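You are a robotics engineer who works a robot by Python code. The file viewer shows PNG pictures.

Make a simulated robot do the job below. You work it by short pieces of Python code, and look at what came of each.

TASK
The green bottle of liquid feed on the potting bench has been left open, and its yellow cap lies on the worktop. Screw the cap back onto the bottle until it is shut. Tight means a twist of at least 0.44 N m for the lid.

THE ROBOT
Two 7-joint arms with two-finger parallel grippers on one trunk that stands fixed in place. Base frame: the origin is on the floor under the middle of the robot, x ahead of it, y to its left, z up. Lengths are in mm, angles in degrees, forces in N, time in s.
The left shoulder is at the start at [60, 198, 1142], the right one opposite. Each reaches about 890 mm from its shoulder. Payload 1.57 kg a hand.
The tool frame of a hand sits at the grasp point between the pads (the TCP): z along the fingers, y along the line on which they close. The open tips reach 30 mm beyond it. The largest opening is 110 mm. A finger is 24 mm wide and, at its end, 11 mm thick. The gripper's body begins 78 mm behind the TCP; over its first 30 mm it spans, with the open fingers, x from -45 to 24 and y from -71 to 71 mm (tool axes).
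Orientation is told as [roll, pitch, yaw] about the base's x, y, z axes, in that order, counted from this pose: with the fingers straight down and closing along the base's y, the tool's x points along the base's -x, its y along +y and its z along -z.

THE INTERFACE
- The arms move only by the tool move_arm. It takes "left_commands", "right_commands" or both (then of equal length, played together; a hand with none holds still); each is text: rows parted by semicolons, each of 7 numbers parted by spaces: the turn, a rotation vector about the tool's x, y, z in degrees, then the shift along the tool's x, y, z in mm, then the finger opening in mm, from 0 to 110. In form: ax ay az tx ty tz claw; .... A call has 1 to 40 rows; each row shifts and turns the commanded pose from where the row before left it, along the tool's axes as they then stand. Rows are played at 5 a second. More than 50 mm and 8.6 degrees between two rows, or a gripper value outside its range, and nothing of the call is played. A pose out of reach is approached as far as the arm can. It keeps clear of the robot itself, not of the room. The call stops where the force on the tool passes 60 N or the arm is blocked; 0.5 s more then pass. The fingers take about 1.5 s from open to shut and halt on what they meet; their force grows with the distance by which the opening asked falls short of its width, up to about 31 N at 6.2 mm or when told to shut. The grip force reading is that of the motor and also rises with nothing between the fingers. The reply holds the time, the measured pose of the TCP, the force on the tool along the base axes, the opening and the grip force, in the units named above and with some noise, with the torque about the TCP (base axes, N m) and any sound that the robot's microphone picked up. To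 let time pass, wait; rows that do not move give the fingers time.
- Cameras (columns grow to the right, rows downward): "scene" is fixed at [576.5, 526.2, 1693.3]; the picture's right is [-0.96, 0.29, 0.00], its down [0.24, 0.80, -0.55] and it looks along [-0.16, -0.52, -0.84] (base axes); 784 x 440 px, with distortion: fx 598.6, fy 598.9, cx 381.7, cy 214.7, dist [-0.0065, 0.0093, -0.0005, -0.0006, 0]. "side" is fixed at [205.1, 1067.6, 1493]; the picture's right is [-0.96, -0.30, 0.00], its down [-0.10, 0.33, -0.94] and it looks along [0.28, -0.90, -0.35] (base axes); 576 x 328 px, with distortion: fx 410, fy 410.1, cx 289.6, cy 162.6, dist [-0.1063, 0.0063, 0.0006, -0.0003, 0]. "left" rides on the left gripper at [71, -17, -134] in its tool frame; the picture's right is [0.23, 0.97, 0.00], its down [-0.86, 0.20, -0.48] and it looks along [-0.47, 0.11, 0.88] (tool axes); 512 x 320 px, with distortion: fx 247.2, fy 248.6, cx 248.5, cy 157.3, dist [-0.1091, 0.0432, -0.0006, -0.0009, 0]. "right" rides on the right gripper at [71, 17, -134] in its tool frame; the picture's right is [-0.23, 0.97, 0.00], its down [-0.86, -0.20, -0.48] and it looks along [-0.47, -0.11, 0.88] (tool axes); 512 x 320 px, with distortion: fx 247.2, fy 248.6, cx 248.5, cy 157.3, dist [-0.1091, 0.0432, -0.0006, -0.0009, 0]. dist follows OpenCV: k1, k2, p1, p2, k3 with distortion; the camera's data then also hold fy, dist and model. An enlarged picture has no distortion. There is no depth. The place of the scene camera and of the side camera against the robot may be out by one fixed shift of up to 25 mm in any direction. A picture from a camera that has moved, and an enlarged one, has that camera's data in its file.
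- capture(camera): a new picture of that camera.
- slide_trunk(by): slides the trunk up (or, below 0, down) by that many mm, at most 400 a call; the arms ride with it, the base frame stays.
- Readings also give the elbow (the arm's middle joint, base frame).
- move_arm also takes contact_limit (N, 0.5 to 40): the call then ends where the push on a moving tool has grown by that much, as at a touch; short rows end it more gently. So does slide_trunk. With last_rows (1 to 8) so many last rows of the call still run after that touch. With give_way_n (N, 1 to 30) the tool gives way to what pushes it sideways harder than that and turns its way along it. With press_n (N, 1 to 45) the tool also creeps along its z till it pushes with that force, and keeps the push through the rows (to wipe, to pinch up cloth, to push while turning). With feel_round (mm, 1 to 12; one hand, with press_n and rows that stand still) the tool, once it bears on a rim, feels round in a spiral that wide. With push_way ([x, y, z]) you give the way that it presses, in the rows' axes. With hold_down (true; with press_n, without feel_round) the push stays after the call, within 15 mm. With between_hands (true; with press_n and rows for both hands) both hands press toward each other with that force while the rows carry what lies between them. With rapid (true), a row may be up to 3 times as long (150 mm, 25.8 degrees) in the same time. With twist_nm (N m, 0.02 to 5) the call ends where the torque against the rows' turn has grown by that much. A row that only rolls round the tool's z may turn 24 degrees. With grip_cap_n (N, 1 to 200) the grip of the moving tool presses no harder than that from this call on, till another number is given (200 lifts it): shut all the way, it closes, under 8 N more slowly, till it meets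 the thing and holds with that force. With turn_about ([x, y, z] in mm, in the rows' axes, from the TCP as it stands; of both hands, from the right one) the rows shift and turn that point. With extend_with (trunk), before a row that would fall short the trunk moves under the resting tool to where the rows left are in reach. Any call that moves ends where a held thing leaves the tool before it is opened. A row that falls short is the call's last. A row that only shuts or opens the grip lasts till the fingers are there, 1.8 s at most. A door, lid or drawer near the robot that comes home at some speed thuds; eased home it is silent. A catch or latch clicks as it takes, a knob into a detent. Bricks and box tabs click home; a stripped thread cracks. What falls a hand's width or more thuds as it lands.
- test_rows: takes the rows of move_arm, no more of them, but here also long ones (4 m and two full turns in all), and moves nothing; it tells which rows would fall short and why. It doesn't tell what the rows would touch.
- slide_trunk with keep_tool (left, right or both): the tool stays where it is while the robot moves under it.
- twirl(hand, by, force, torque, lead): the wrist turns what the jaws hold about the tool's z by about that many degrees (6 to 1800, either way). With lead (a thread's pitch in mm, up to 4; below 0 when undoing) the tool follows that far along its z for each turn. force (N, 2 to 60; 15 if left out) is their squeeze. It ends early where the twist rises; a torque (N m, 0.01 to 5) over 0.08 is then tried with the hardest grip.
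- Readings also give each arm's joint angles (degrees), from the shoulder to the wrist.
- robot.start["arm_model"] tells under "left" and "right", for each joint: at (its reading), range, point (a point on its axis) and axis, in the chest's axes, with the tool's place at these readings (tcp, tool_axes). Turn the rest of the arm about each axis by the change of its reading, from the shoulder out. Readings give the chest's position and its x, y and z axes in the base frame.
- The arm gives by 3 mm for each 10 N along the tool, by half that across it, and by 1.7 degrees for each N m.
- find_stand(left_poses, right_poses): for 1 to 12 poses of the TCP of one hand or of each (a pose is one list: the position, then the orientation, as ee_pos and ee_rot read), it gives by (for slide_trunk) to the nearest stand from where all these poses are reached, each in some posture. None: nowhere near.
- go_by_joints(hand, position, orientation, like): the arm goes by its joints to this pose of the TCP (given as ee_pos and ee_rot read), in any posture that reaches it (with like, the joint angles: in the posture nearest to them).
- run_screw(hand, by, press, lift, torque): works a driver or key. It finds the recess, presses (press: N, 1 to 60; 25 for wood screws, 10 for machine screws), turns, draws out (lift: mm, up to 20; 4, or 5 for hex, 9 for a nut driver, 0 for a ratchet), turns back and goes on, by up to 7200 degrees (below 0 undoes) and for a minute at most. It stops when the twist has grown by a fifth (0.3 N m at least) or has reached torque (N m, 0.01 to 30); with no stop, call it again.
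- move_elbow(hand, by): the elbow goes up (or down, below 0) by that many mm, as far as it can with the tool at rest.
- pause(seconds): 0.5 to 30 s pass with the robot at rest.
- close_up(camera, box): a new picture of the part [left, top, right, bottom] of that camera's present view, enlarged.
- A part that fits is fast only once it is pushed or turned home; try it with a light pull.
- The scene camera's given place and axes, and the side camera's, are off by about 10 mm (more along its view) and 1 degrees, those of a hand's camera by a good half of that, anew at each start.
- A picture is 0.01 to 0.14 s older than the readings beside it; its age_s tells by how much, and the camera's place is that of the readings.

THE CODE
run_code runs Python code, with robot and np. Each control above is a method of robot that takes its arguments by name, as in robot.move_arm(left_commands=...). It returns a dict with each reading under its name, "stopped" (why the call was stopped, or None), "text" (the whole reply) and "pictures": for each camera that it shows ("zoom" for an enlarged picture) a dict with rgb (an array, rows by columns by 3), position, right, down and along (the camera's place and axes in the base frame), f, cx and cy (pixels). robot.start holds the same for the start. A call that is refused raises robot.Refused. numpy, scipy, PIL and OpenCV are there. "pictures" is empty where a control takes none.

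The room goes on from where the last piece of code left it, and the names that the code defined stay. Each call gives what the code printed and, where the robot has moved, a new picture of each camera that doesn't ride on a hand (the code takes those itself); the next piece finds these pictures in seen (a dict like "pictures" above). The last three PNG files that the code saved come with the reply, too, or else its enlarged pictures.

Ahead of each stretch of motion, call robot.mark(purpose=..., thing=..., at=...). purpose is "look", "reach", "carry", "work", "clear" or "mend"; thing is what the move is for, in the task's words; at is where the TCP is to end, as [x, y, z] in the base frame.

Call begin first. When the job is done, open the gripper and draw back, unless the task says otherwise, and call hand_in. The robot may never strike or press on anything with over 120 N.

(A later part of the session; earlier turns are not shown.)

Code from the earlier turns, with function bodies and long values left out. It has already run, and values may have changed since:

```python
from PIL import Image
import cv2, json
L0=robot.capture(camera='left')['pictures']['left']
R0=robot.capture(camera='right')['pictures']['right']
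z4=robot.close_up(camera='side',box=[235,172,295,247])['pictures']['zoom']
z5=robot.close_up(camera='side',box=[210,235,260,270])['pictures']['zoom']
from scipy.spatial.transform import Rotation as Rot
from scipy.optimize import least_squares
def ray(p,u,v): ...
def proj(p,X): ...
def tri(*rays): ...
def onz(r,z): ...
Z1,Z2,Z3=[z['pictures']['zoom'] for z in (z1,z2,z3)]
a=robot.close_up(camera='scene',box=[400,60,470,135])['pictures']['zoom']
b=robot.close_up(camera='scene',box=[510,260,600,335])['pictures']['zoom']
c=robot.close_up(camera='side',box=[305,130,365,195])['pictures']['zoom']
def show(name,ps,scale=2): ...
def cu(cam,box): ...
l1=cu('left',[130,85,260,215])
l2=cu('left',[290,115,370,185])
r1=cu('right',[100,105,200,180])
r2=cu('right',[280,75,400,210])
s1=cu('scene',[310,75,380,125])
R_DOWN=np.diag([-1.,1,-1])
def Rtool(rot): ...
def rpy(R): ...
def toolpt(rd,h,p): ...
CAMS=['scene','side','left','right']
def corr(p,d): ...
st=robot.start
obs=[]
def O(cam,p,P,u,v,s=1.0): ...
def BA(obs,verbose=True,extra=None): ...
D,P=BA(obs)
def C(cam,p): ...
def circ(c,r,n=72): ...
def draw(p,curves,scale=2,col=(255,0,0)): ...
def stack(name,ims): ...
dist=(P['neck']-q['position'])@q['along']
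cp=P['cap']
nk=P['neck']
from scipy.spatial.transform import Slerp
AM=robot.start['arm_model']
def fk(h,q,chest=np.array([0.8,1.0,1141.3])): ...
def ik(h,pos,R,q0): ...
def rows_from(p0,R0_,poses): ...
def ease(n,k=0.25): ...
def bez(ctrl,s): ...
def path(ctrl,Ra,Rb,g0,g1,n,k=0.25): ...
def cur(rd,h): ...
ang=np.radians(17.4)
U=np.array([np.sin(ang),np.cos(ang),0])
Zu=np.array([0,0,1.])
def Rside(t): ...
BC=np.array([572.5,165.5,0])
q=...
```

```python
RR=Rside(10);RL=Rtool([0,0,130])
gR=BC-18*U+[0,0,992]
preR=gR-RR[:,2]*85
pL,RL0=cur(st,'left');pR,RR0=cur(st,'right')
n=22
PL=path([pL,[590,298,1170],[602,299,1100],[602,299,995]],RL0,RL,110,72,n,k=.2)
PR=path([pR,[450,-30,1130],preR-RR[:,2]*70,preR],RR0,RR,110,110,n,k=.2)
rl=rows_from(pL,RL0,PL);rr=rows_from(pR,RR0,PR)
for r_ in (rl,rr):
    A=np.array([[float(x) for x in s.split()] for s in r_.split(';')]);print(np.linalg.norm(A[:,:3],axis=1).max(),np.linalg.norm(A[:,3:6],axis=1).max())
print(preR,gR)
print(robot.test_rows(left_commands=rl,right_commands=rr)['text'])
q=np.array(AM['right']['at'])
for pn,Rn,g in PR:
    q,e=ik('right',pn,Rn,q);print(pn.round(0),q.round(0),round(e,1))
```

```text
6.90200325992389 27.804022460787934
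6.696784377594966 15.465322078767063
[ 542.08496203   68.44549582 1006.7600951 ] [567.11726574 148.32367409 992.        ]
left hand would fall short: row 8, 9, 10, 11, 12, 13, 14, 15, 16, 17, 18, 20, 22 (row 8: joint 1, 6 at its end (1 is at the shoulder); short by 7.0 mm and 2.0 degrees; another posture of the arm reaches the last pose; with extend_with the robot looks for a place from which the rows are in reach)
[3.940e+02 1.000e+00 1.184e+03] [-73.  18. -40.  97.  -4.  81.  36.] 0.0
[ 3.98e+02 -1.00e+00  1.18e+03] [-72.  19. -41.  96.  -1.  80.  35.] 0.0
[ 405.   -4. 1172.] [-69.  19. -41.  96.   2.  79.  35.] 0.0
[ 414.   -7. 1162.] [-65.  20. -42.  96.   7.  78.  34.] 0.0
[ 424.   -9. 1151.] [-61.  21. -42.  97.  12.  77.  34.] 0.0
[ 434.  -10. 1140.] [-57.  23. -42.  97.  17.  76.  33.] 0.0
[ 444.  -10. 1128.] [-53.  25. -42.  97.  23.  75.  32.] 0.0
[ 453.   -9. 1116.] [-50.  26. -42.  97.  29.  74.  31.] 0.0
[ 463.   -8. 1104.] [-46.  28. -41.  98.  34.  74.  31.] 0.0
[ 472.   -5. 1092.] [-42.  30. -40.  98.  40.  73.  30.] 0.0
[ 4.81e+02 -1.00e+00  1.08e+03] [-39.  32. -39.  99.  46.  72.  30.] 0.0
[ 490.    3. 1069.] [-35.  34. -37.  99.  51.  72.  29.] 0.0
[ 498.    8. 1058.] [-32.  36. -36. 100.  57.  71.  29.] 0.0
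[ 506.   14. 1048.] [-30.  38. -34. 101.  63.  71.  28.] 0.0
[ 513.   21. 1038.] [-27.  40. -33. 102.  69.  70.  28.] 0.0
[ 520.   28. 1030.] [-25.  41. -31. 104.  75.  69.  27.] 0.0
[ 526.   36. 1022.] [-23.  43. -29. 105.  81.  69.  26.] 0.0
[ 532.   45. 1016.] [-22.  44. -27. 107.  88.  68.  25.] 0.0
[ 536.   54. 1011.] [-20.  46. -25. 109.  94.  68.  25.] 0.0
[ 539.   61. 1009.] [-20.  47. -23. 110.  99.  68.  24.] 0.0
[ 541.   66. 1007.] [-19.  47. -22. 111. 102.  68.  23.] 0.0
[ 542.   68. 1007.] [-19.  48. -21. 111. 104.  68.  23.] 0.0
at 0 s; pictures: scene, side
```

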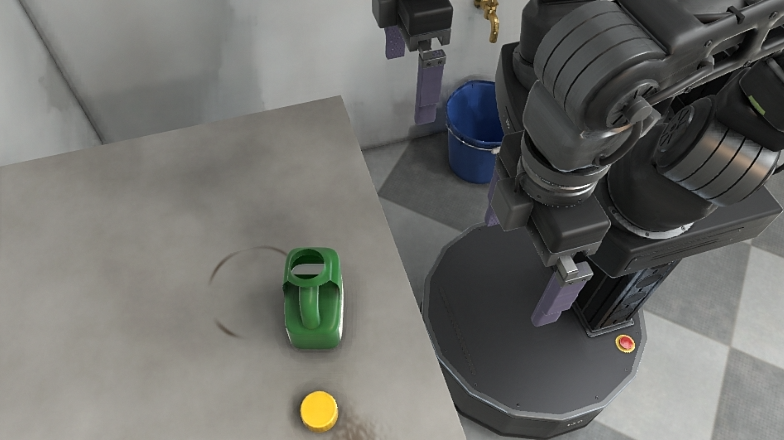

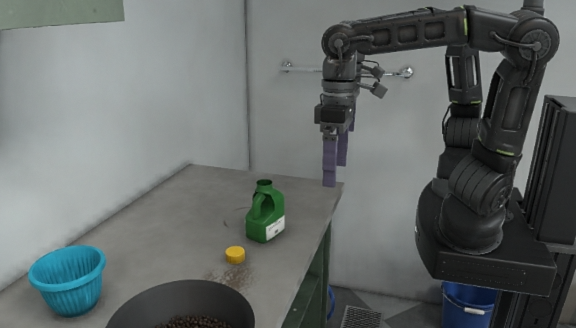

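```python
np.set_printoptions(suppress=True,linewidth=160)
PL=path([pL,[520,296,1120],[602,299,1050],[602,299,995]],RL0,RL,110,72,n,k=.2)
rl=rows_from(pL,RL0,PL)
print(robot.test_rows(left_commands=rl,right_commands=rr)['text'])
more=[([602,299,947],RL,60),([602,299,1020],RL,60),([598,275,1090],RL,60),([585,220,1112],RL,60),([572,165,1112],RL,60),([572,165,1082],RL,60)]+[([572,165,1082],Rtool([0,0,130-50*i]),60) for i in range(1,7)]
print(robot.test_rows(left_commands=rows_from(pL,RL0,PL+more))['text'])
q=np.array(AM['left']['at'])
for pn,Rn,g in PL+more:
    q,e=ik('left',np.array(pn),Rn,q);print(np.round(pn),q.round(0),round(e,1))
```

```text
every row is in reach
every row is in reach
[ 372.  285. 1183.] [ 46. -15.  40. 109. -10.  80.  -3.] 0.0
[ 384.  286. 1178.] [ 47. -13.  42. 108. -12.  80.   2.] 0.0
[ 401.  287. 1170.] [ 47.  -8.  44. 106. -15.  79.  10.] 0.0
[ 422.  289. 1160.] [ 47.  -2.  46. 103. -19.  79.  20.] 0.0
[ 443.  290. 1150.] [ 45.   3.  46. 101. -23.  79.  30.] 0.0
[ 462.  291. 1139.] [ 42.   9.  46.  98. -27.  79.  40.] 0.0
[ 481.  293. 1128.] [ 40.  13.  44.  95. -30.  79.  48.] 0.0
[ 498.  294. 1118.] [ 37.  17.  43.  92. -32.  79.  56.] 0.0
[ 514.  295. 1107.] [ 35.  21.  41.  89. -34.  79.  64.] 0.0
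[ 528.  295. 1097.] [ 32.  24.  39.  87. -35.  79.  71.] 0.0
[ 542.  296. 1086.] [ 31.  27.  37.  84. -37.  79.  78.] 0.0
[ 554.  297. 1076.] [ 29.  29.  36.  82. -37.  78.  85.] 0.0
[ 564.  297. 1066.] [ 27.  31.  34.  80. -38.  78.  91.] 0.0
[ 574.  298. 1056.] [ 26.  33.  32.  78. -38.  77.  98.] 0.0
[ 582.  298. 1046.] [ 25.  35.  31.  76. -38.  77. 104.] 0.0
[ 589.  298. 1036.] [ 24.  37.  29.  75. -38.  76. 111.] 0.0
[ 594.  299. 1026.] [ 23.  38.  28.  74. -38.  75. 117.] 0.0
[ 598.  299. 1017.] [ 22.  39.  26.  73. -38.  74. 124.] 0.0
[ 601.  299. 1008.] [ 21.  40.  25.  73. -38.  73. 130.] 0.0
[ 602.  299. 1002.] [ 21.  40.  24.  73. -37.  72. 135.] 0.0
[602. 299. 997.] [ 21.  41.  23.  73. -37.  72. 138.] 0.0
[602. 299. 995.] [ 21.  41.  23.  73. -37.  71. 140.] 0.0
[602 299 947] [ 22.  44.  21.  75. -39.  66. 141.] 0.0
[ 602  299 1020] [ 20.  39.  23.  71. -36.  74. 139.] 0.0
[ 598  275 1090] [  8.  35.  13.  67. -28.  81. 137.] 0.0
[ 585  220 1112] [ -3.  32.   4.  70. -22.  81. 141.] 0.0
[ 572  165 1112] [ -8.  31.   5.  75. -23.  80. 148.] 0.0
[ 572  165 1082] [ -7.  32.   5.  78. -23.  75. 148.] 0.0
[ 572  165 1082] [ -1.  33.  13.  78. -27.  76. 101.] 0.0
[ 572  165 1082] [  4.  34.  22.  78. -32.  78.  54.] 0.0
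[ 572  165 1082] [ 10.  35.  30.  78. -37.  80.   6.] 0.0
[ 572  165 1082] [ 13.  36.  35.  78. -40.  81. -42.] 0.0
[ 572  165 1082] [ 13.  36.  35.  78. -40.  81. -92.] 0.0
[ 572  165 1082] [  13.   36.   35.   78.  -40.   81. -142.] 0.0
at 0 s; pictures: scene, side
```

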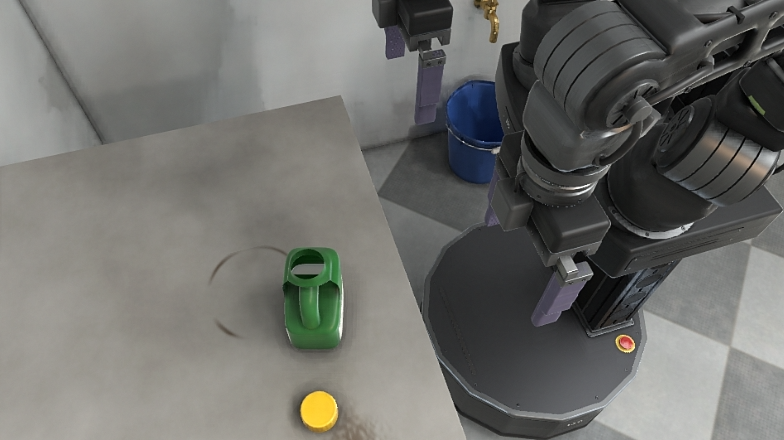

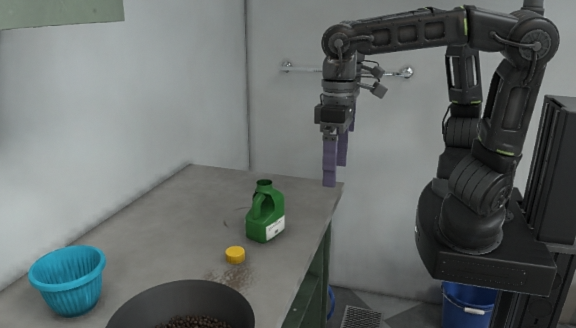

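```python
robot.mark(purpose='reach',thing='yellow cap (left hand) and green bottle (right hand)',at=[602,299,995])
m1=robot.move_arm(left_commands=rl,right_commands=rr)
print(m1['text'])
L1=robot.capture(camera='left');R1=robot.capture(camera='right')
rd1=R1;L1=L1['pictures']['left'];R1=R1['pictures']['right']
cur_=[circ(cp,23.3),circ(cp-[0,0,21],23.5),circ(nk,21),circ(nk-[0,0,15],21)]
stack('a.png',[draw(C('left',L1),cur_),draw(C('right',R1),cur_)])
print(rpy(RR),preR)
```

```text
time: 5.5
left_ee_pos: [600.1, 298.7, 996.5]
left_ee_rot: [0.1, -0.2, 130.0]
left_force: [-0.5, -0.3, 0.9]
left_wrist_torque: [0.02, 0.02, -0.04]
left_grip_width: 72.6
left_gripper_force: 0.1
left_joint angles: [19.0, 39.4, 20.1, 74.2, -34.8, 70.8, 139.2]
left_elbow: [271.9, 328.9, 1324.3]
right_ee_pos: [541.8, 69.5, 1006.6]
right_ee_rot: [-1.6, 79.9, -108.9]
right_force: [0.5, -0.3, 0.1]
right_wrist_torque: [0.0, -0.01, 0.02]
right_grip_width: 109.9
right_gripper_force: 0.0
right_joint angles: [-18.3, 46.7, -20.1, 112.2, 103.9, 67.3, 22.6]
right_elbow: [297.0, -198.5, 1338.3]
left joints allow a turn about the tool's z of: [320.0, -40.0]
right joints allow a turn about the tool's z of: [150.0, -200.0]
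trunk travel left (down, up): [-590.0, 0.0]
chest position: [0.6, 0.3, 1142.5]
chest axes: [[1.0, 0.0, -0.0021], [0.0, 1.0, -0.0006], [0.0021, 0.0006, 1.0]]
[  -0.    80.  -107.4] [ 542.08496203   68.44549582 1006.7600951 ]
at 6 s; pictures: scene, side, a.png
```

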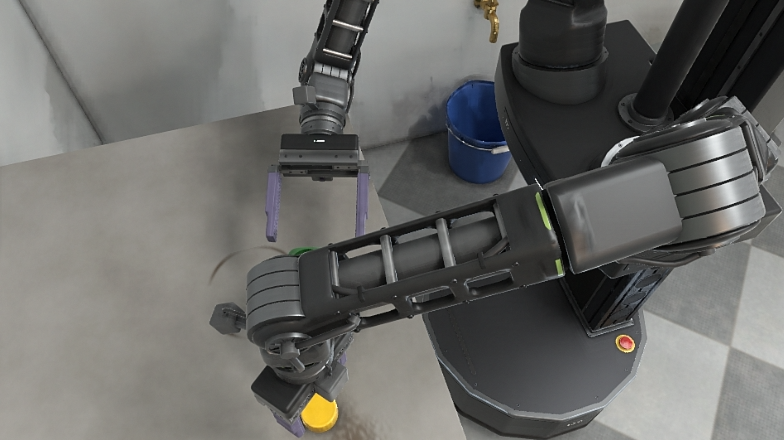

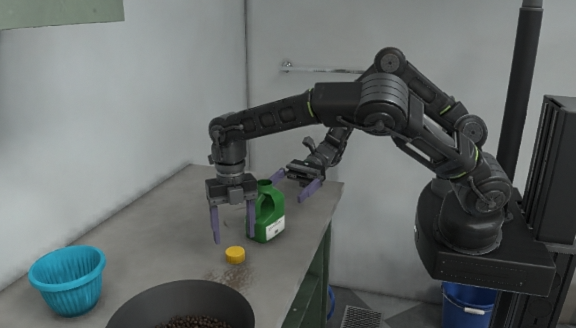

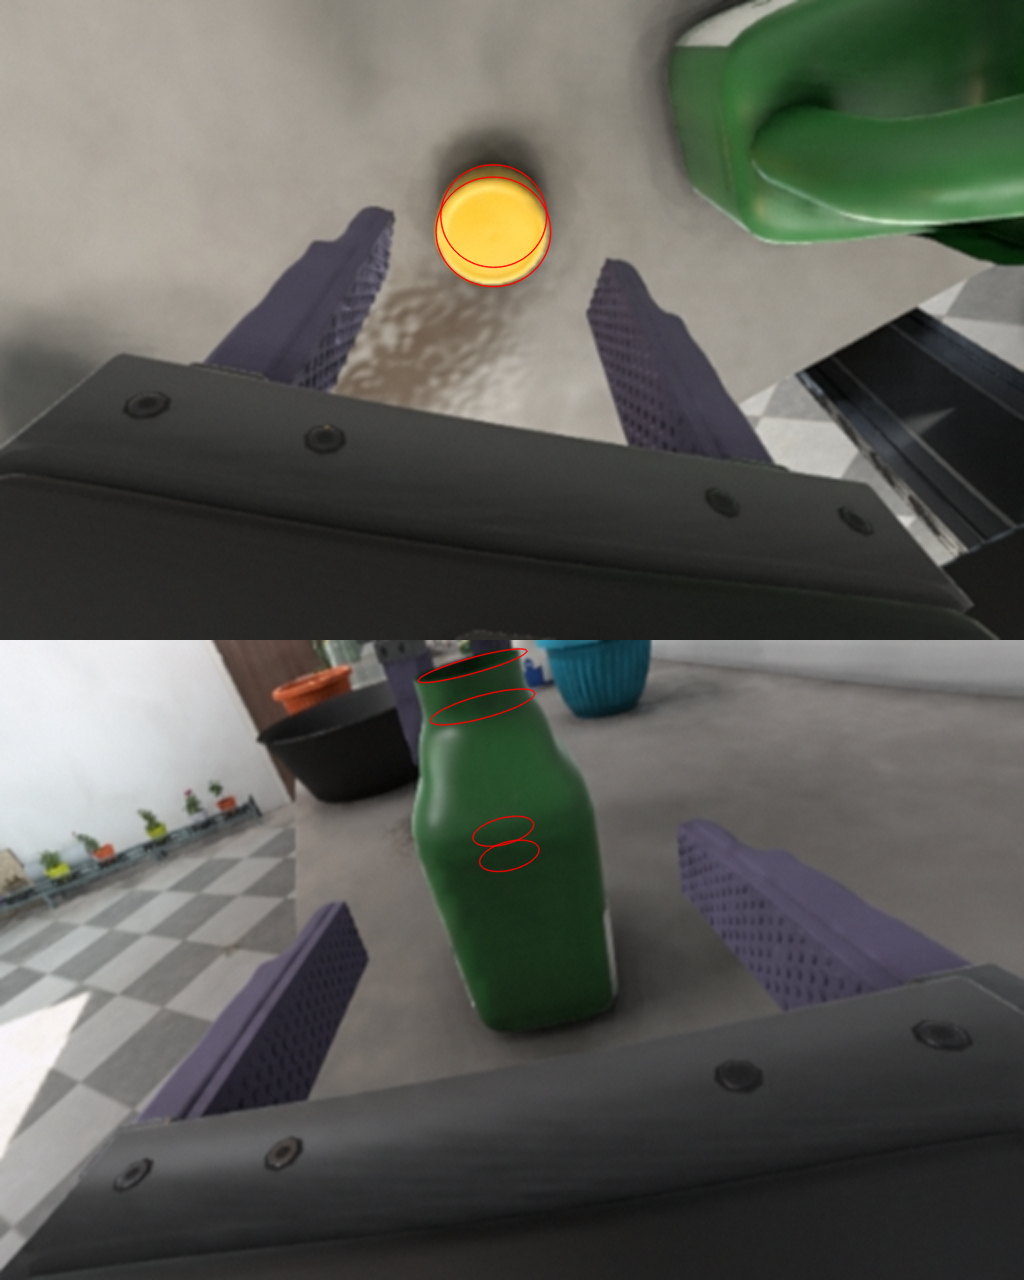

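```python
l3=cu('left',[175,70,315,165]); r3=cu('right',[195,0,280,55]); r4=cu('right',[190,60,330,205])
d3=cu('side',[200,205,270,268]); d4=cu('side',[255,160,325,210]); s3=cu('scene',[255,160,380,250]); s4=cu('scene',[265,390,345,440])
stack('a.png',[draw(C('left',l3),cur_),draw(C('right',r3),cur_)])
def tips(rd,h):
    w=rd[h+'_grip_width']/2
    return [np.array([toolpt(rd,h,[x,s*y,30]) for x,y in [(-12,w),(12,w),(12,w+11),(-12,w+11),(-12,w)]]) for s in (1,-1)]
T=tips(rd1,'left')+tips(rd1,'right')
stack('b.png',[draw(C('side',d3),cur_+T),draw(C('side',d4),cur_+T)])
stack('c.png',[draw(C('scene',s3),T,1),draw(C('scene',s4),T,1)])
```

```text
Traceback (most recent call last):
  File "code11", line 7, in <module>
    T=tips(rd1,'left')+tips(rd1,'right')
      ~~~~^^^^^^^^^^^^
  File "code11", line 5, in tips
    w=rd[h+'_grip_width']/2
      ~~^^^^^^^^^^^^^^^^^
KeyError: 'left_grip_width'
at 6 s; pictures: a.png
```

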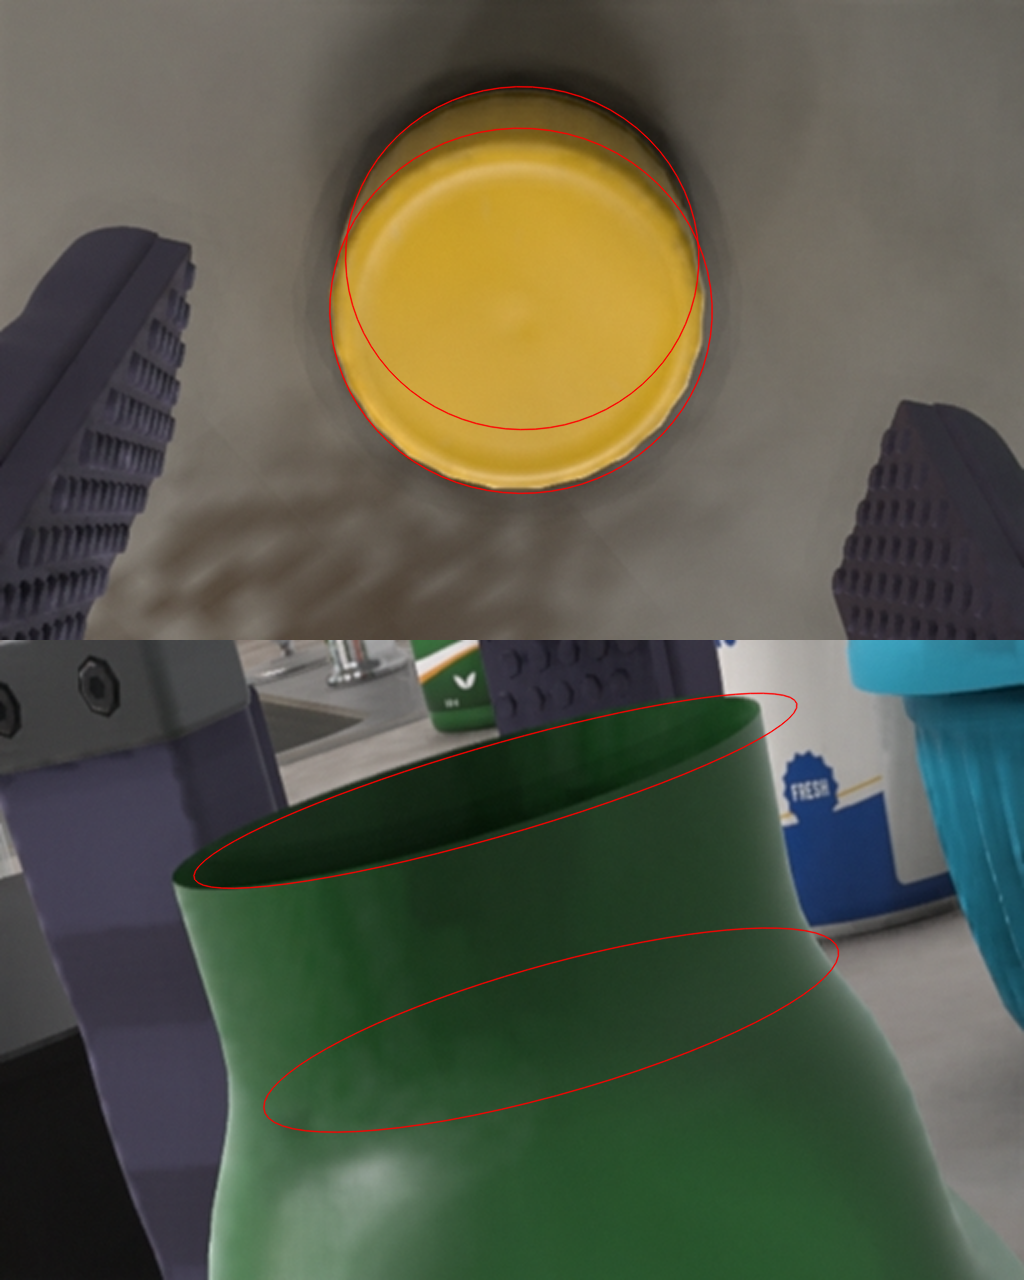

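```python
rd1=m1
T=tips(rd1,'left')+tips(rd1,'right')
stack('b.png',[draw(C('side',d3),cur_+T),draw(C('side',d4),cur_+T)])
stack('c.png',[draw(C('scene',s3),T,1),draw(C('scene',s4),T,1)])
stack('a.png',[draw(C('right',r4),cur_+T)])
print(L1['position'],toolpt(m1,'left',[71,-17,-134]),R1['position'],toolpt(m1,'right',[71,17,-134]))
```

```text
[ 659.9  253.7 1130. ] [ 659.24013095  255.0306446  1130.22147288] [ 521.1  -48.3 1101.1] [ 522.88580192  -49.75668474 1099.90646416]
at 6 s; pictures: b.png, c.png, a.png
```

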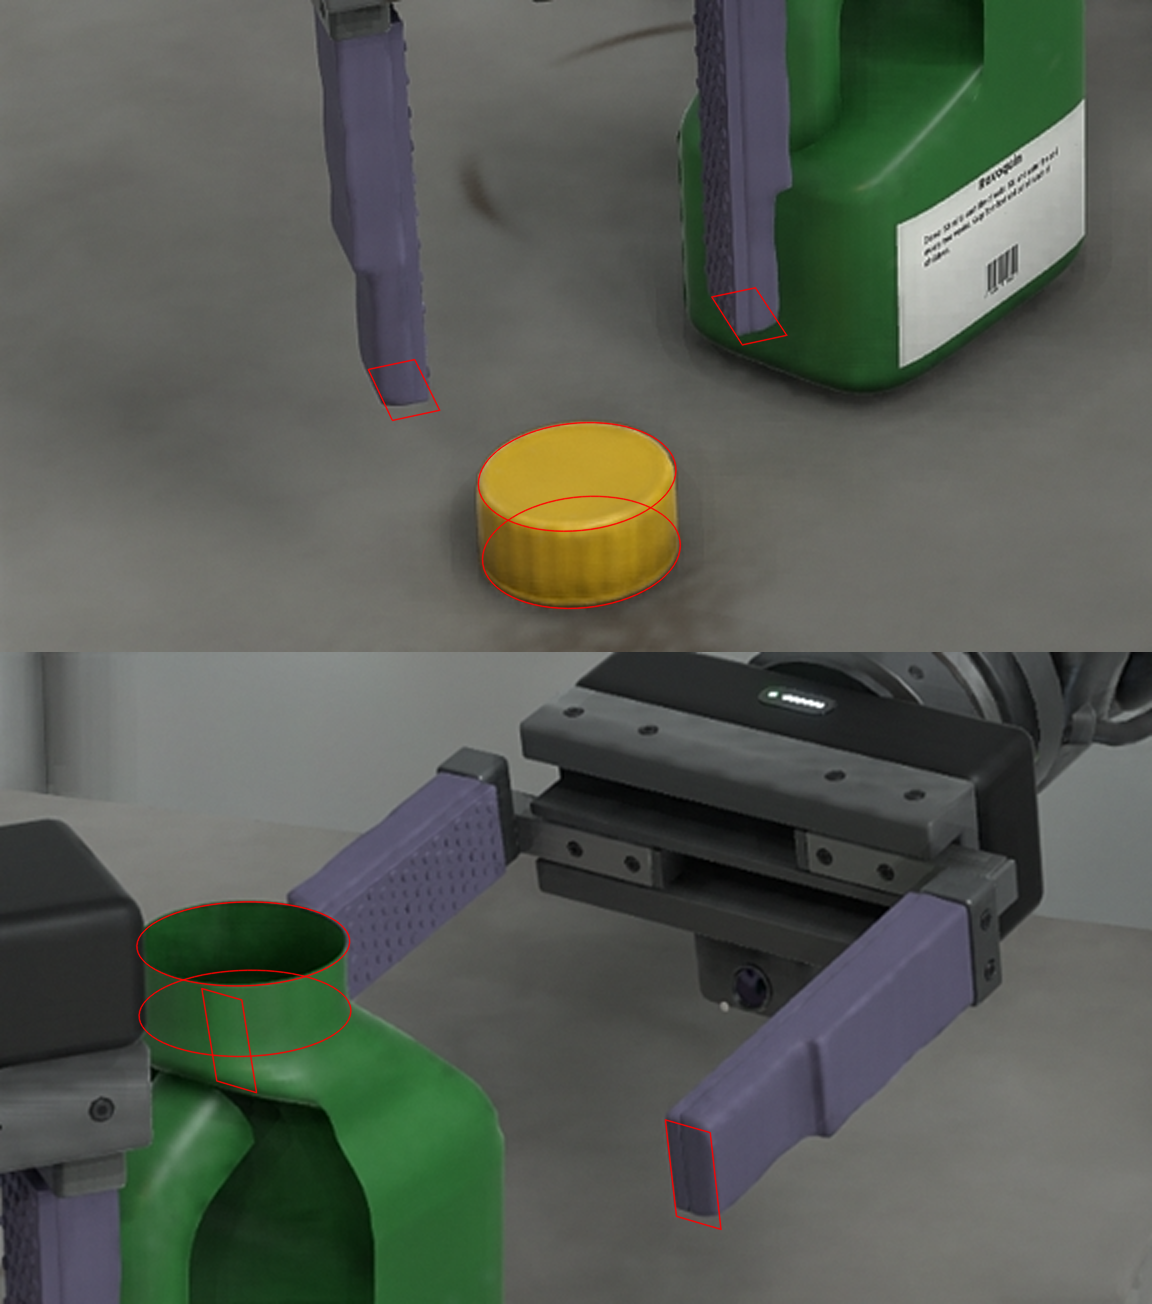

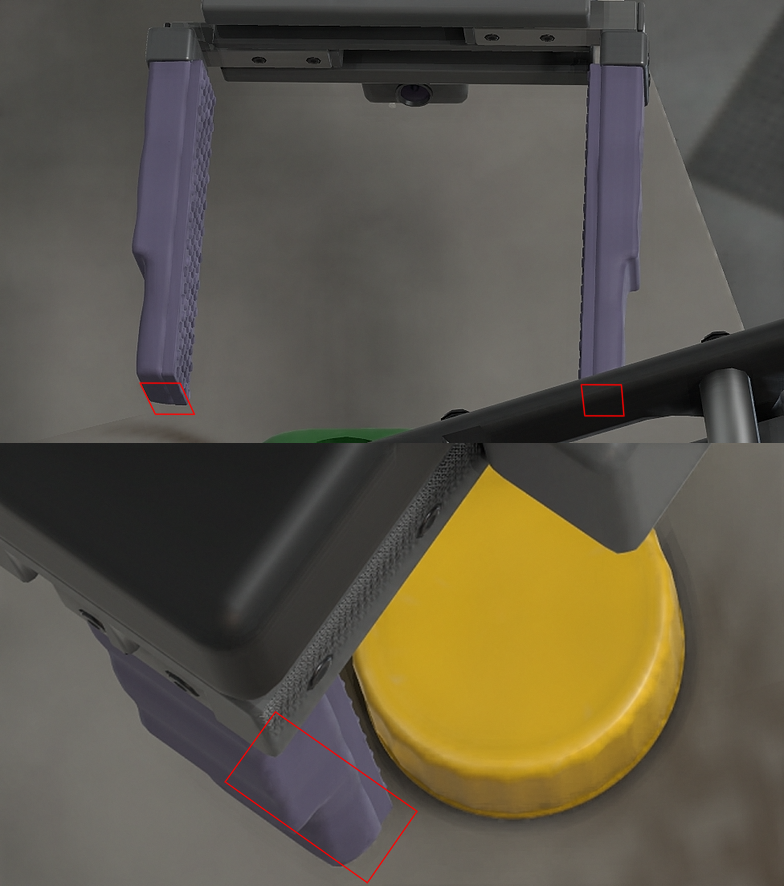

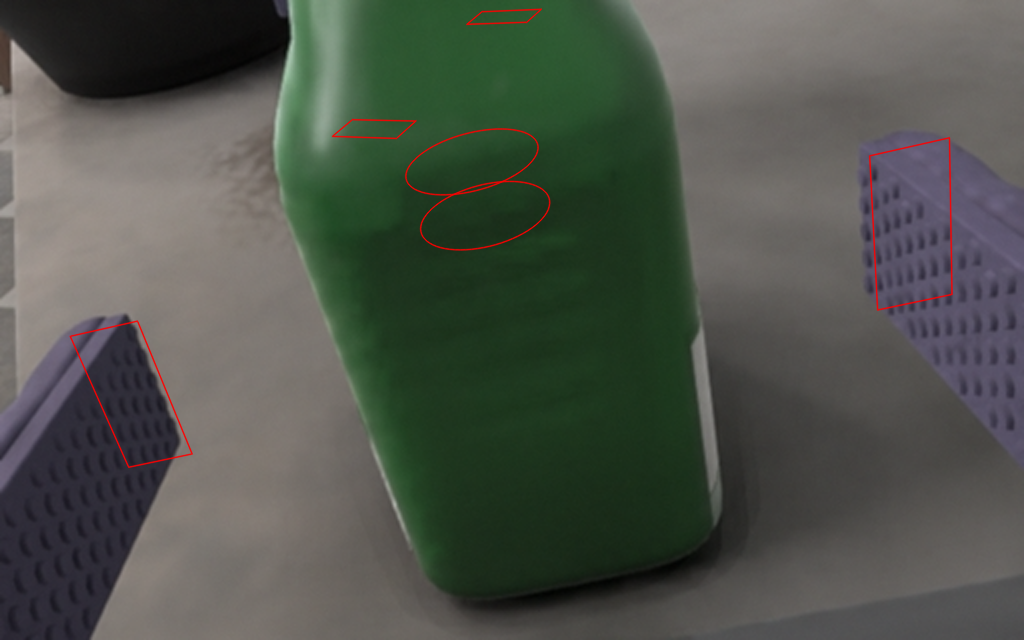

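```python
for cam in ('left','right'):
    for i in range(4):
        r_=robot.capture(camera=cam);p=r_['pictures'][cam];print(cam,p['position'],p['along'],p['right'],p['age_s'])
print(r_.keys(),r_['text'])
for p in (l3,r3,r4): print(p['position'],p['along'])
def camtool(p,rd,h):
    t,R=cur(rd,h);return R.T@(p['position']-t),R.T@p['along'],R.T@p['right']
print(camtool(st['pictures']['left'],st,'left'));print(camtool(L1,m1,'left'))
print(camtool(st['pictures']['right'],st,'right'));print(camtool(R1,m1,'right'))
```

```text
left [ 659.9  253.7 1130. ] [-0.3866  0.2856 -0.8769] [-0.6002 -0.7999  0.0041] 0.026
left [ 659.9  253.7 1130. ] [-0.3866  0.2856 -0.8769] [-0.6002 -0.7999  0.0041] 0.026
left [ 659.9  253.7 1130. ] [-0.3866  0.2856 -0.8769] [-0.6002 -0.7999  0.0041] 0.026
left [ 659.9  253.7 1130. ] [-0.3866  0.2856 -0.8769] [-0.6002 -0.7999  0.0041] 0.026
right [ 521.1  -48.3 1101.1] [ 0.1288  0.7814 -0.6106] [ 0.9163 -0.3292 -0.228 ] 0.022
right [ 521.1  -48.3 1101.1] [ 0.1288  0.7814 -0.6106] [ 0.9163 -0.3292 -0.228 ] 0.022
right [ 521.1  -48.3 1101.1] [ 0.1288  0.7814 -0.6106] [ 0.9163 -0.3292 -0.228 ] 0.022
right [ 521.1  -48.3 1101.1] [ 0.1288  0.7814 -0.6106] [ 0.9163 -0.3292 -0.228 ] 0.022
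dict_keys(['stopped', 'text', 'taken', 'pictures']) taken
[ 659.9  253.7 1130. ] [-0.3866  0.2856 -0.8769]
[ 521.1  -48.3 1101.1] [ 0.1288  0.7814 -0.6106]
[ 521.1  -48.3 1101.1] [ 0.1288  0.7814 -0.6106]
(array([  71.6       ,  -15.46592755, -134.12719741]), array([-0.4661    ,  0.10786744,  0.8781896 ]), array([0.2268    , 0.97390026, 0.00069978]))
(array([  72.44425284,  -16.65054543, -133.78295694]), array([-0.46422018,  0.11103915,  0.87872092]), array([ 0.22694213,  0.97395274, -0.00319234]))
(array([  71.02832646,   16.8       , -135.24875911]), array([-0.46383411, -0.1098    ,  0.87912444]), array([-0.22889861,  0.9735    ,  0.00079901]))
(array([  72.31527985,   14.85561469, -133.36187991]), array([-0.46417769, -0.10674365,  0.87929098]), array([-0.22703511,  0.97386587, -0.00162776]))
at 6 s; pictures: none, as the robot has not moved
```

```python
def orth(M):
    u,_,vt=np.linalg.svd(M);return u@vt
MT={'left':np.array([71,-17,-134.]),'right':np.array([71,17,-134.])}
MR={'left':orth(np.c_[[.227,.974,0],[-.855,.199,-.479],[-.466,.109,.878]]),'right':orth(np.c_[[-.227,.974,0],[-.855,-.199,-.479],[-.466,-.109,.878]])}
def shot(h,rd,p):
    t1,R1_=cur(rd,h);Rc=orth(np.c_[p['right'],p['down'],p['along']]);R2=Rc@MR[h].T;t2=p['position']-R2@MT[h]
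    return ((t1+t2)/2,orth(R1_+R2))
SH={'L0':shot('left',st,L0),'R0':shot('right',st,R0),'L1':shot('left',m1,L1),'R1':shot('right',m1,R1)}
def handcam(h,p,T,d):
    q=dict(p);q['position']=T[0]+T[1]@MT[h];q['right'],q['down'],q['along']=(T[1]@MR[h]).T
    return corr(q,d)
OB=[]
def O2(cam,p,sh,Q,u,v,s=1.): OB.append((cam,p,sh,Q,np.array([u,v],float),s))
# Q: name, or (shot,[sx,y]) for a fingertip corner
O2('scene',b,None,('L0',-1,66),283,394,1.5);O2('scene',b,None,('L0',1,66),400,359,1.5);O2('scene',b,None,('L0',-1,55),247,344,1)
O2('scene',a,None,('R0',-1,66),286,384,1.5);O2('scene',a,None,('R0',1,66),390,362,1.5);O2('scene',a,None,('R0',-1,55),268,353,1)
O2('side',c,None,('L0',-1,66),225,284,1.5);O2('side',c,None,('L0',1,66),286,289,1.5);O2('side',c,None,('L0',1,-55),342,184,1)
O2('left',l1,'L0',('L0',1,-55),390/2,78/2,.4);O2('left',l1,'L0',('L0',-1,-55),381/2,232/2,.6)
O2('left',l2,'L0',('L0',1,55),488/2,(823-640)/2,.4);O2('left',l2,'L0',('L0',-1,55),383/2,(1075-640)/2,.4)
O2('right',r1,'R0',('R0',1,-55),717/2,225/2,.4);O2('right',r1,'R0',('R0',-1,-55),819/2,467/2,.4)
O2('right',r2,'R0',('R0',1,55),498/2,(731-640)/2,.4);O2('right',r2,'R0',('R0',-1,55),505/2,(886-640)/2,.4)
O2('left',l3,'L1',('L1',1,-36.2),191/2,245/2,.4);O2('left',l3,'L1',('L1',1,36.2),902/2,400/2,.4);O2('left',l3,'L1',('L1',-1,36.2),833/2,588/2,.4)
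O2('side',d3,None,('L1',-1,-36.2),427/2,400/2,.7);O2('side',d3,None,('L1',-1,36.2),737/2,335/2,.7)
O2('side',d4,None,('R1',1,-55),666/2,(1117-652)/2,.7);O2('side',d4,None,('R1',-1,-55),676/2,(1209-652)/2,.7)
O2('scene',s3,None,('R1',1,55),180,381,1);O2('scene',s3,None,('R1',-1,55),188,405,1)
O2('scene',s4,None,('L1',-1,-36.2),392,811-443,1)
O2('scene',Z2,None,'cap',383,248,.5);O2('side',z5,None,'cap',576/2,298/2,.5);O2('left',l1,'L0','cap',683/2,553/2,.7);O2('left',l3,'L1','cap',518/2,318/2,.4)
O2('scene',Z1,None,'neck',366,115,.5);O2('side',z4,None,'neck',572/2,89/2,.5);O2('right',r3,'R1','neck',470/2,(790-640)/2,.5)
O2('scene',s1,None,'corner',355,177,1);O2('side',c,None,'corner',336,264,1.5);O2('right',r1,'R0','corner',242/2,175/2,1)
O2('side',z4,None,'labT',586/2,476/2,.7);O2('left',l1,'L0','labT',468/2,453/2,.7);O2('scene',Z1,None,'labT',472,338,1.5)
O2('side',z4,None,'labB',589/2,598/2,.7);O2('left',l1,'L0','labB',492/2,394/2,.7);O2('scene',Z1,None,'labB',478,377,1.5)
O2('side',z4,None,'bar',677/2,514/2,1);O2('left',l1,'L0','bar',384/2,355/2,1)
def BA2(verbose=True):
    names=sorted({o[3] for o in OB if isinstance(o[3],str)});shs=sorted(SH)
    X0=[tri(*[ray(o[1],*o[4]) for o in OB if isinstance(o[3],str) and o[3]==n])[0] for n in names]
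    k0=26;k1=k0+6*len(shs)
    x0=np.r_[np.zeros(k1),np.ravel(X0)]
    sig=np.r_[[15,15,18,.8,.8,.8]*2,[4,4,10,.5,.5,.5]*2,1.,1.,[.7,.7,.7,.15,.15,.15]*len(shs)]
    def un(x):
        D={c:x[6*i:6*i+6] for i,c in enumerate(CAMS)};P={n:x[k1+3*i:k1+3+3*i] for i,n in enumerate(names)}
        T={s:(SH[s][0]+x[k0+6*i:k0+6*i+3],Rot.from_rotvec(np.radians(x[k0+6*i+3:k0+6*i+6])).as_matrix()@SH[s][1]) for i,s in enumerate(shs)}
        return D,P,T
    def res(x):
        D,P,T=un(x);r=[]
        for cam,p,sh,Q,uv,s in OB:
            q=corr(p,D[cam]) if sh is None else handcam(cam,p,T[sh],D[cam])
            X=P[Q] if isinstance(Q,str) else T[Q[0]][0]+T[Q[0]][1]@[Q[1]*(12+x[24]),Q[2],30+x[25]]
            z=(X-q['position'])@q['along'];r+=list((proj(q,X)[0]-uv)*z/q['f']/s)
        return np.r_[r,x[:k1]/sig]
    s=least_squares(res,x0);x=s.x;sd=np.sqrt(np.diag(np.linalg.inv(s.jac.T@s.jac)));D,P,T=un(x)
    if verbose:
        for c_ in CAMS: print(c_,D[c_].round(2))
        print('finger',x[24:26].round(2))
        for i,n in enumerate(names): print(n,P[n].round(1),sd[k1+3*i:k1+3+3*i].round(1))
        for n in shs: print(n,T[n][0].round(1),rpy(T[n][1]).round(1))
        print('res',s.fun[:2*len(OB)].round(1))
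    return D,P,T
D,P,TT=BA2()
print('cap in L1 tool',TT['L1'][1].T@(P['cap']-TT['L1'][0]))
print('neck in R1 tool',TT['R1'][1].T@(P['neck']-TT['R1'][0]))
```

```text
scene [-13.8    0.72 -10.78   0.6    0.42  -0.1 ]
side [-17.47  10.97   4.24  -0.32  -0.04  -0.25]
left [ 1.79  1.91  9.   -0.18 -0.29  0.21]
right [-5.29  4.17 15.73 -0.27 -0.21  0.25]
finger [-0.59 -0.43]
bar [535.6 176.2 931.3] [1.3 1.5 1.8]
cap [600.3 299.6 932.3] [0.7 0.7 1.1]
corner [ 428.2 -248.4  911.1] [1.7 4.2 3.7]
labB [549.8 215.1 921.7] [0.9 1.1 1.4]
labT [549.8 215.3 962.8] [0.9 1.  1.3]
neck [ 571.   164.7 1062.9] [0.6 0.9 0.8]
L0 [ 365.3  285.1 1185.8] [ 0.  0. -0.]
L1 [600.3 298.1 996.6] [  0.2  -0.2 130. ]
R0 [ 391.4    2.8 1186.8] [-0.  -0.1 -0.1]
R1 [ 541.1   70.  1007.5] [  -1.4   80.  -108.8]
res [-0.7  0.8  0.2  0.6  0.3 -0.3  0.1  0.1  0.1 -0.1  0.3 -1.3  0.7 -0.3 -0.2  0.3 -0.8 -0.3 -0.1 -0.2 -0.5 -0.   0.2 -0.1  0.3 -0.3  0.1 -0.1 -0.1 -0.2 -0.4
  0.2  0.4  0.2  0.7  0.1 -0.6 -0.3 -0.5  0.4  1.5 -0.  -0.9  0.4 -0.1 -0.1 -0.1 -0.1 -0.5 -0.5  1.   1.2  0.6 -1.1 -0.4 -0.1 -0.7  0.3  0.  -0.1  0.6  0.5
 -0.5  0.4  0.6 -0.2 -0.1 -0.  -0.1  0.1  0.3 -0.1  0.   0.1  0.   0.2 -0.2  0.3  0.4  0.1 -0.1 -0.1 -0.1 -0.1  0.2  0.3 -0.2 -0.1  0.  -0.2]
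cap in L1 tool [-1.02023629 -1.19477342 64.38383545]
neck in R1 tool [71.92416615  0.04473423 88.14818845]
at 6 s; pictures: none, as the robot has not moved
```

```python
tL,RLm=TT['L1'];tR,RRm=TT['R1']
n=8
PL=path([tL,[600.3,299.6,975],[600.3,299.6,946.5]],RLm,RL,72,60,n,k=.35)
PR=path([tR,tR+RRm[:,2]*85],RRm,RRm,110,92,n,k=.35)
robot.mark(purpose='reach',thing='yellow cap (left hand) and green bottle (right hand)',at=[600,300,946])
m2=robot.move_arm(left_commands=rows_from(tL,RLm,PL),right_commands=rows_from(tR,RRm,PR))
print(m2['text'],PR[-1][0])
l4=cu('left',[185,100,305,185]);R2=robot.capture(camera='right')['pictures']['right']
SH['L2']=shot('left',m2,l4);SH['R2']=shot('right',m2,R2)
print(SH['L2'][0],SH['R2'][0])
t,R=SH['L2'];axis=[circ([0,0,0],23.3)@R.T+t+R[:,2]*(t[2]-932.3),circ([0,0,0],23.5)@R.T+t+R[:,2]*(t[2]-911.3)]
cp=P['cap'];nk=P['neck']
stack('a.png',[draw(handcam('left',l4,SH['L2'],D['left']),axis),draw(handcam('right',R2,SH['R2'],D['right']),[circ(nk,20.6),circ(nk-[0,0,14],20.6)])])
d5=cu('side',[210,225,265,268]);stack('b.png',[draw(C('side',d5),tips(m2,'left'))])
```

```text
time: 7.8
left_ee_pos: [598.8, 299.2, 944.6]
left_ee_rot: [-0.2, 0.2, 130.1]
left_force: [0.4, 0.1, 0.3]
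left_wrist_torque: [0.02, 0.02, 0.01]
left_grip_width: 64.1
left_gripper_force: 0.1
left_joint angles: [21.2, 42.7, 19.9, 77.4, -37.4, 64.3, 140.9]
left_elbow: [283.3, 335.5, 1306.8]
right_ee_pos: [566.2, 149.4, 990.6]
right_ee_rot: [-1.3, 79.6, -108.8]
right_force: [-0.2, 1.2, -0.7]
right_wrist_torque: [-0.01, -0.03, 0.0]
right_grip_width: 92.3
right_gripper_force: 0.1
right_joint angles: [-22.7, 55.3, -15.2, 102.3, 111.2, 61.0, 23.6]
right_elbow: [315.7, -158.4, 1311.8]
left joints allow a turn about the tool's z of: [320.0, -80.0]
right joints allow a turn about the tool's z of: [150.0, -200.0]
trunk travel left (down, up): [-590.0, 0.0]
chest position: [0.8, 0.5, 1142.6]
chest axes: [[1.0, 0.0, -0.0023], [0.0, 1.0, -0.0008], [0.0023, 0.0008, 1.0]] [566.04341166 149.9027218  992.6491153 ]
[598.94408944 299.32325892 945.29578394] [565.89755059 149.60719219 991.39882161]
at 8 s; pictures: scene, side, a.png, b.png
```

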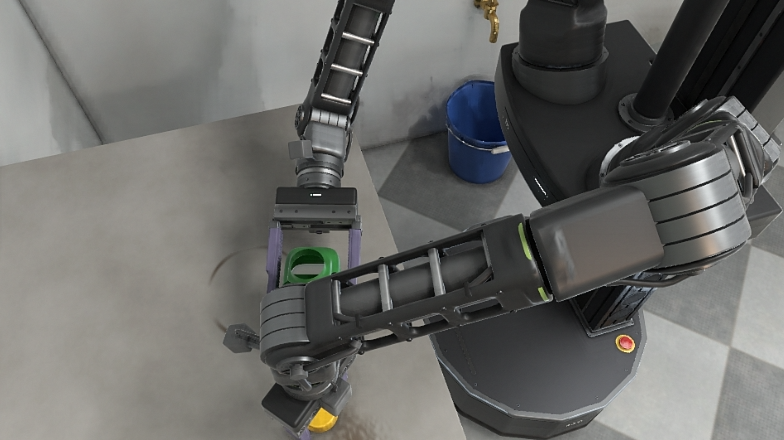

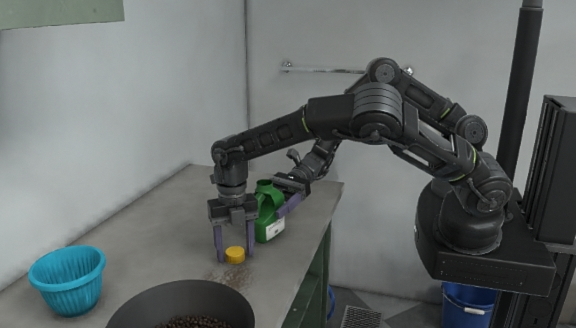

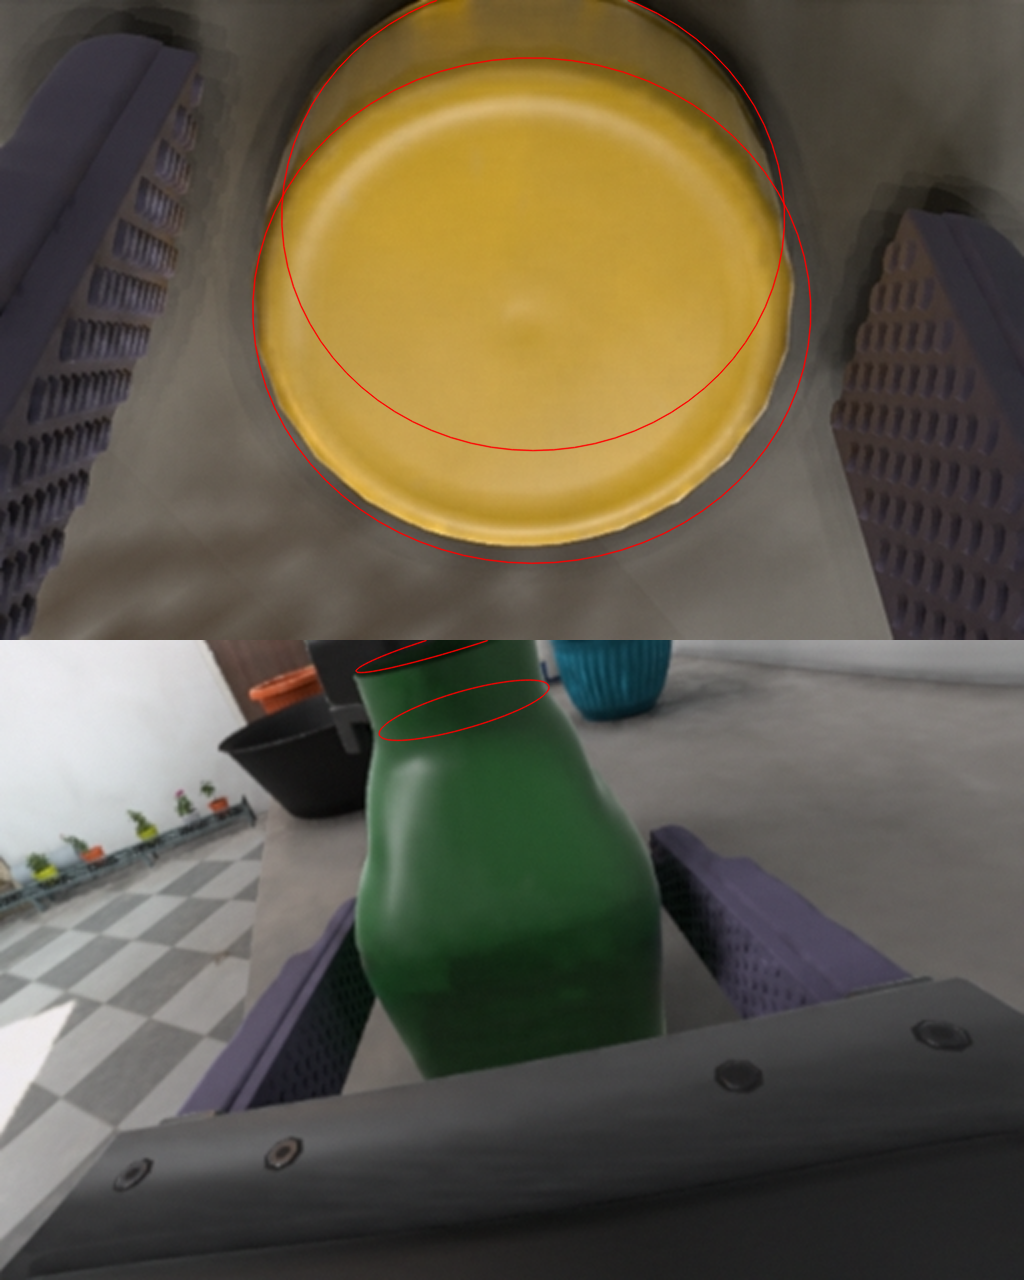

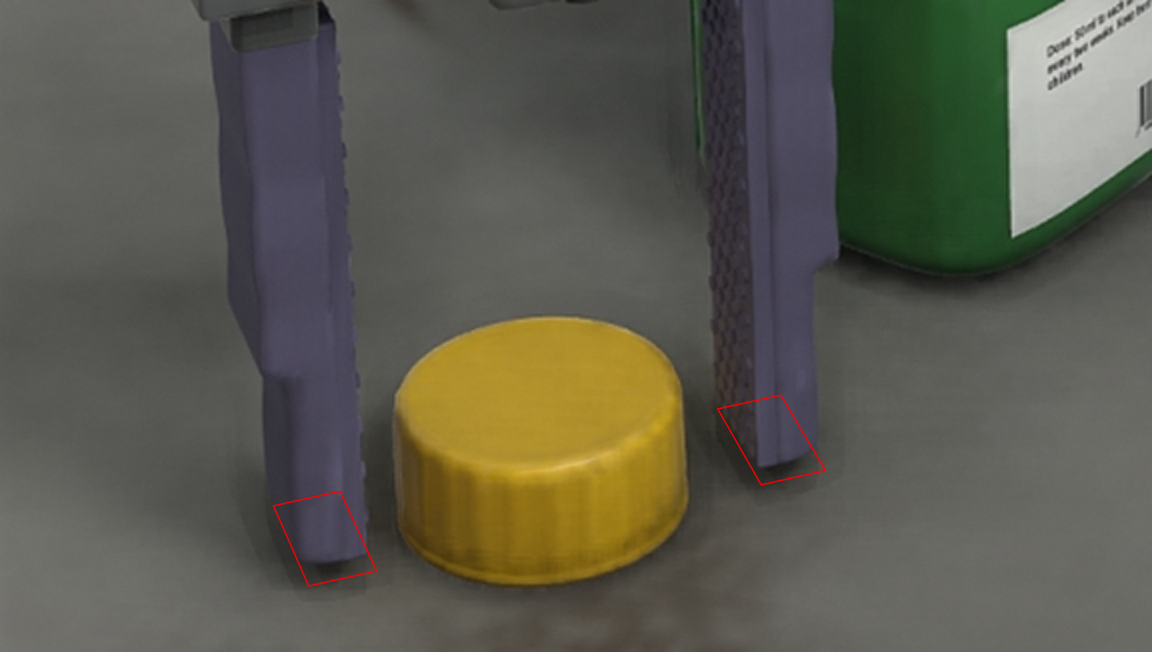

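```python
q=handcam('left',l4,SH['L2'],D['left']);t,R=SH['L2']
X=onz(ray(q,521/2,321/2),932.3);off=R.T@(X-t);print('cap in tool',off)
off=np.clip(off,-1.5,1.5)
up=SH['R2'][1].T@np.array([0,0,6.])
robot.mark(purpose='reach',thing='yellow cap (left hand) and green bottle (right hand)',at=[600,300,946])
lc=f'0 0 0 {off[0]:.2f} {off[1]:.2f} -0.8 58; 0 0 0 0 0 0 0'
rc=f'0 0 0 {up[0]:.2f} {up[1]:.2f} {up[2]:.2f} 88; 0 0 0 0 0 0 0'
m3=robot.move_arm(left_commands=lc,right_commands=rc,grip_cap_n=18)
print(m3['text'])
l5=cu('left',[180,80,310,185]);R3=robot.capture(camera='right')['pictures']['right']
SH['L3']=shot('left',m3,l5);SH['R3']=shot('right',m3,R3)
t,R=SH['L3'];axis=[circ([0,0,0],23.3)@R.T+t+R[:,2]*(t[2]-932.3),circ([0,0,0],23.5)@R.T+t+R[:,2]*(t[2]-911.3)]
stack('a.png',[draw(handcam('left',l5,SH['L3'],D['left']),axis),draw(handcam('right',R3,SH['R3'],D['right']),[circ(nk,20.6),circ(nk-[0,0,14],20.6)])])
print(SH['L3'][0],SH['R3'][0])
```

```text
cap in tool [ 0.41997179 -0.94961235 13.00014588]
time: 9.0
left_ee_pos: [600.8, 299.7, 946.6]
left_ee_rot: [0.1, 0.3, 130.0]
left_force: [0.3, 0.4, -0.1]
left_wrist_torque: [0.0, -0.02, 0.0]
left_grip_width: 46.8
left_gripper_force: 17.2
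left_joint angles: [21.1, 42.9, 20.0, 76.7, -37.2, 64.8, 140.6]
left_elbow: [282.5, 336.8, 1306.2]
right_ee_pos: [567.0, 147.8, 998.6]
right_ee_rot: [0.8, 79.9, -106.8]
right_force: [0.5, 0.1, 0.2]
right_wrist_torque: [-0.06, -0.07, -0.02]
right_grip_width: 73.5
right_gripper_force: 18.9
right_joint angles: [-22.8, 54.3, -15.1, 102.8, 111.3, 60.8, 23.5]
right_elbow: [313.9, -159.2, 1312.4]
left joints allow a turn about the tool's z of: [320.0, -80.0]
right joints allow a turn about the tool's z of: [150.0, -200.0]
trunk travel left (down, up): [-590.0, 0.0]
chest position: [0.9, 0.5, 1142.6]
chest axes: [[1.0, 0.0, -0.0023], [0.0, 1.0, -0.0008], [0.0023, 0.0008, 1.0]]
[600.78267864 299.26794867 946.57179896] [566.4027317  148.72602882 999.36922211]
at 9 s; pictures: scene, side, a.png
```

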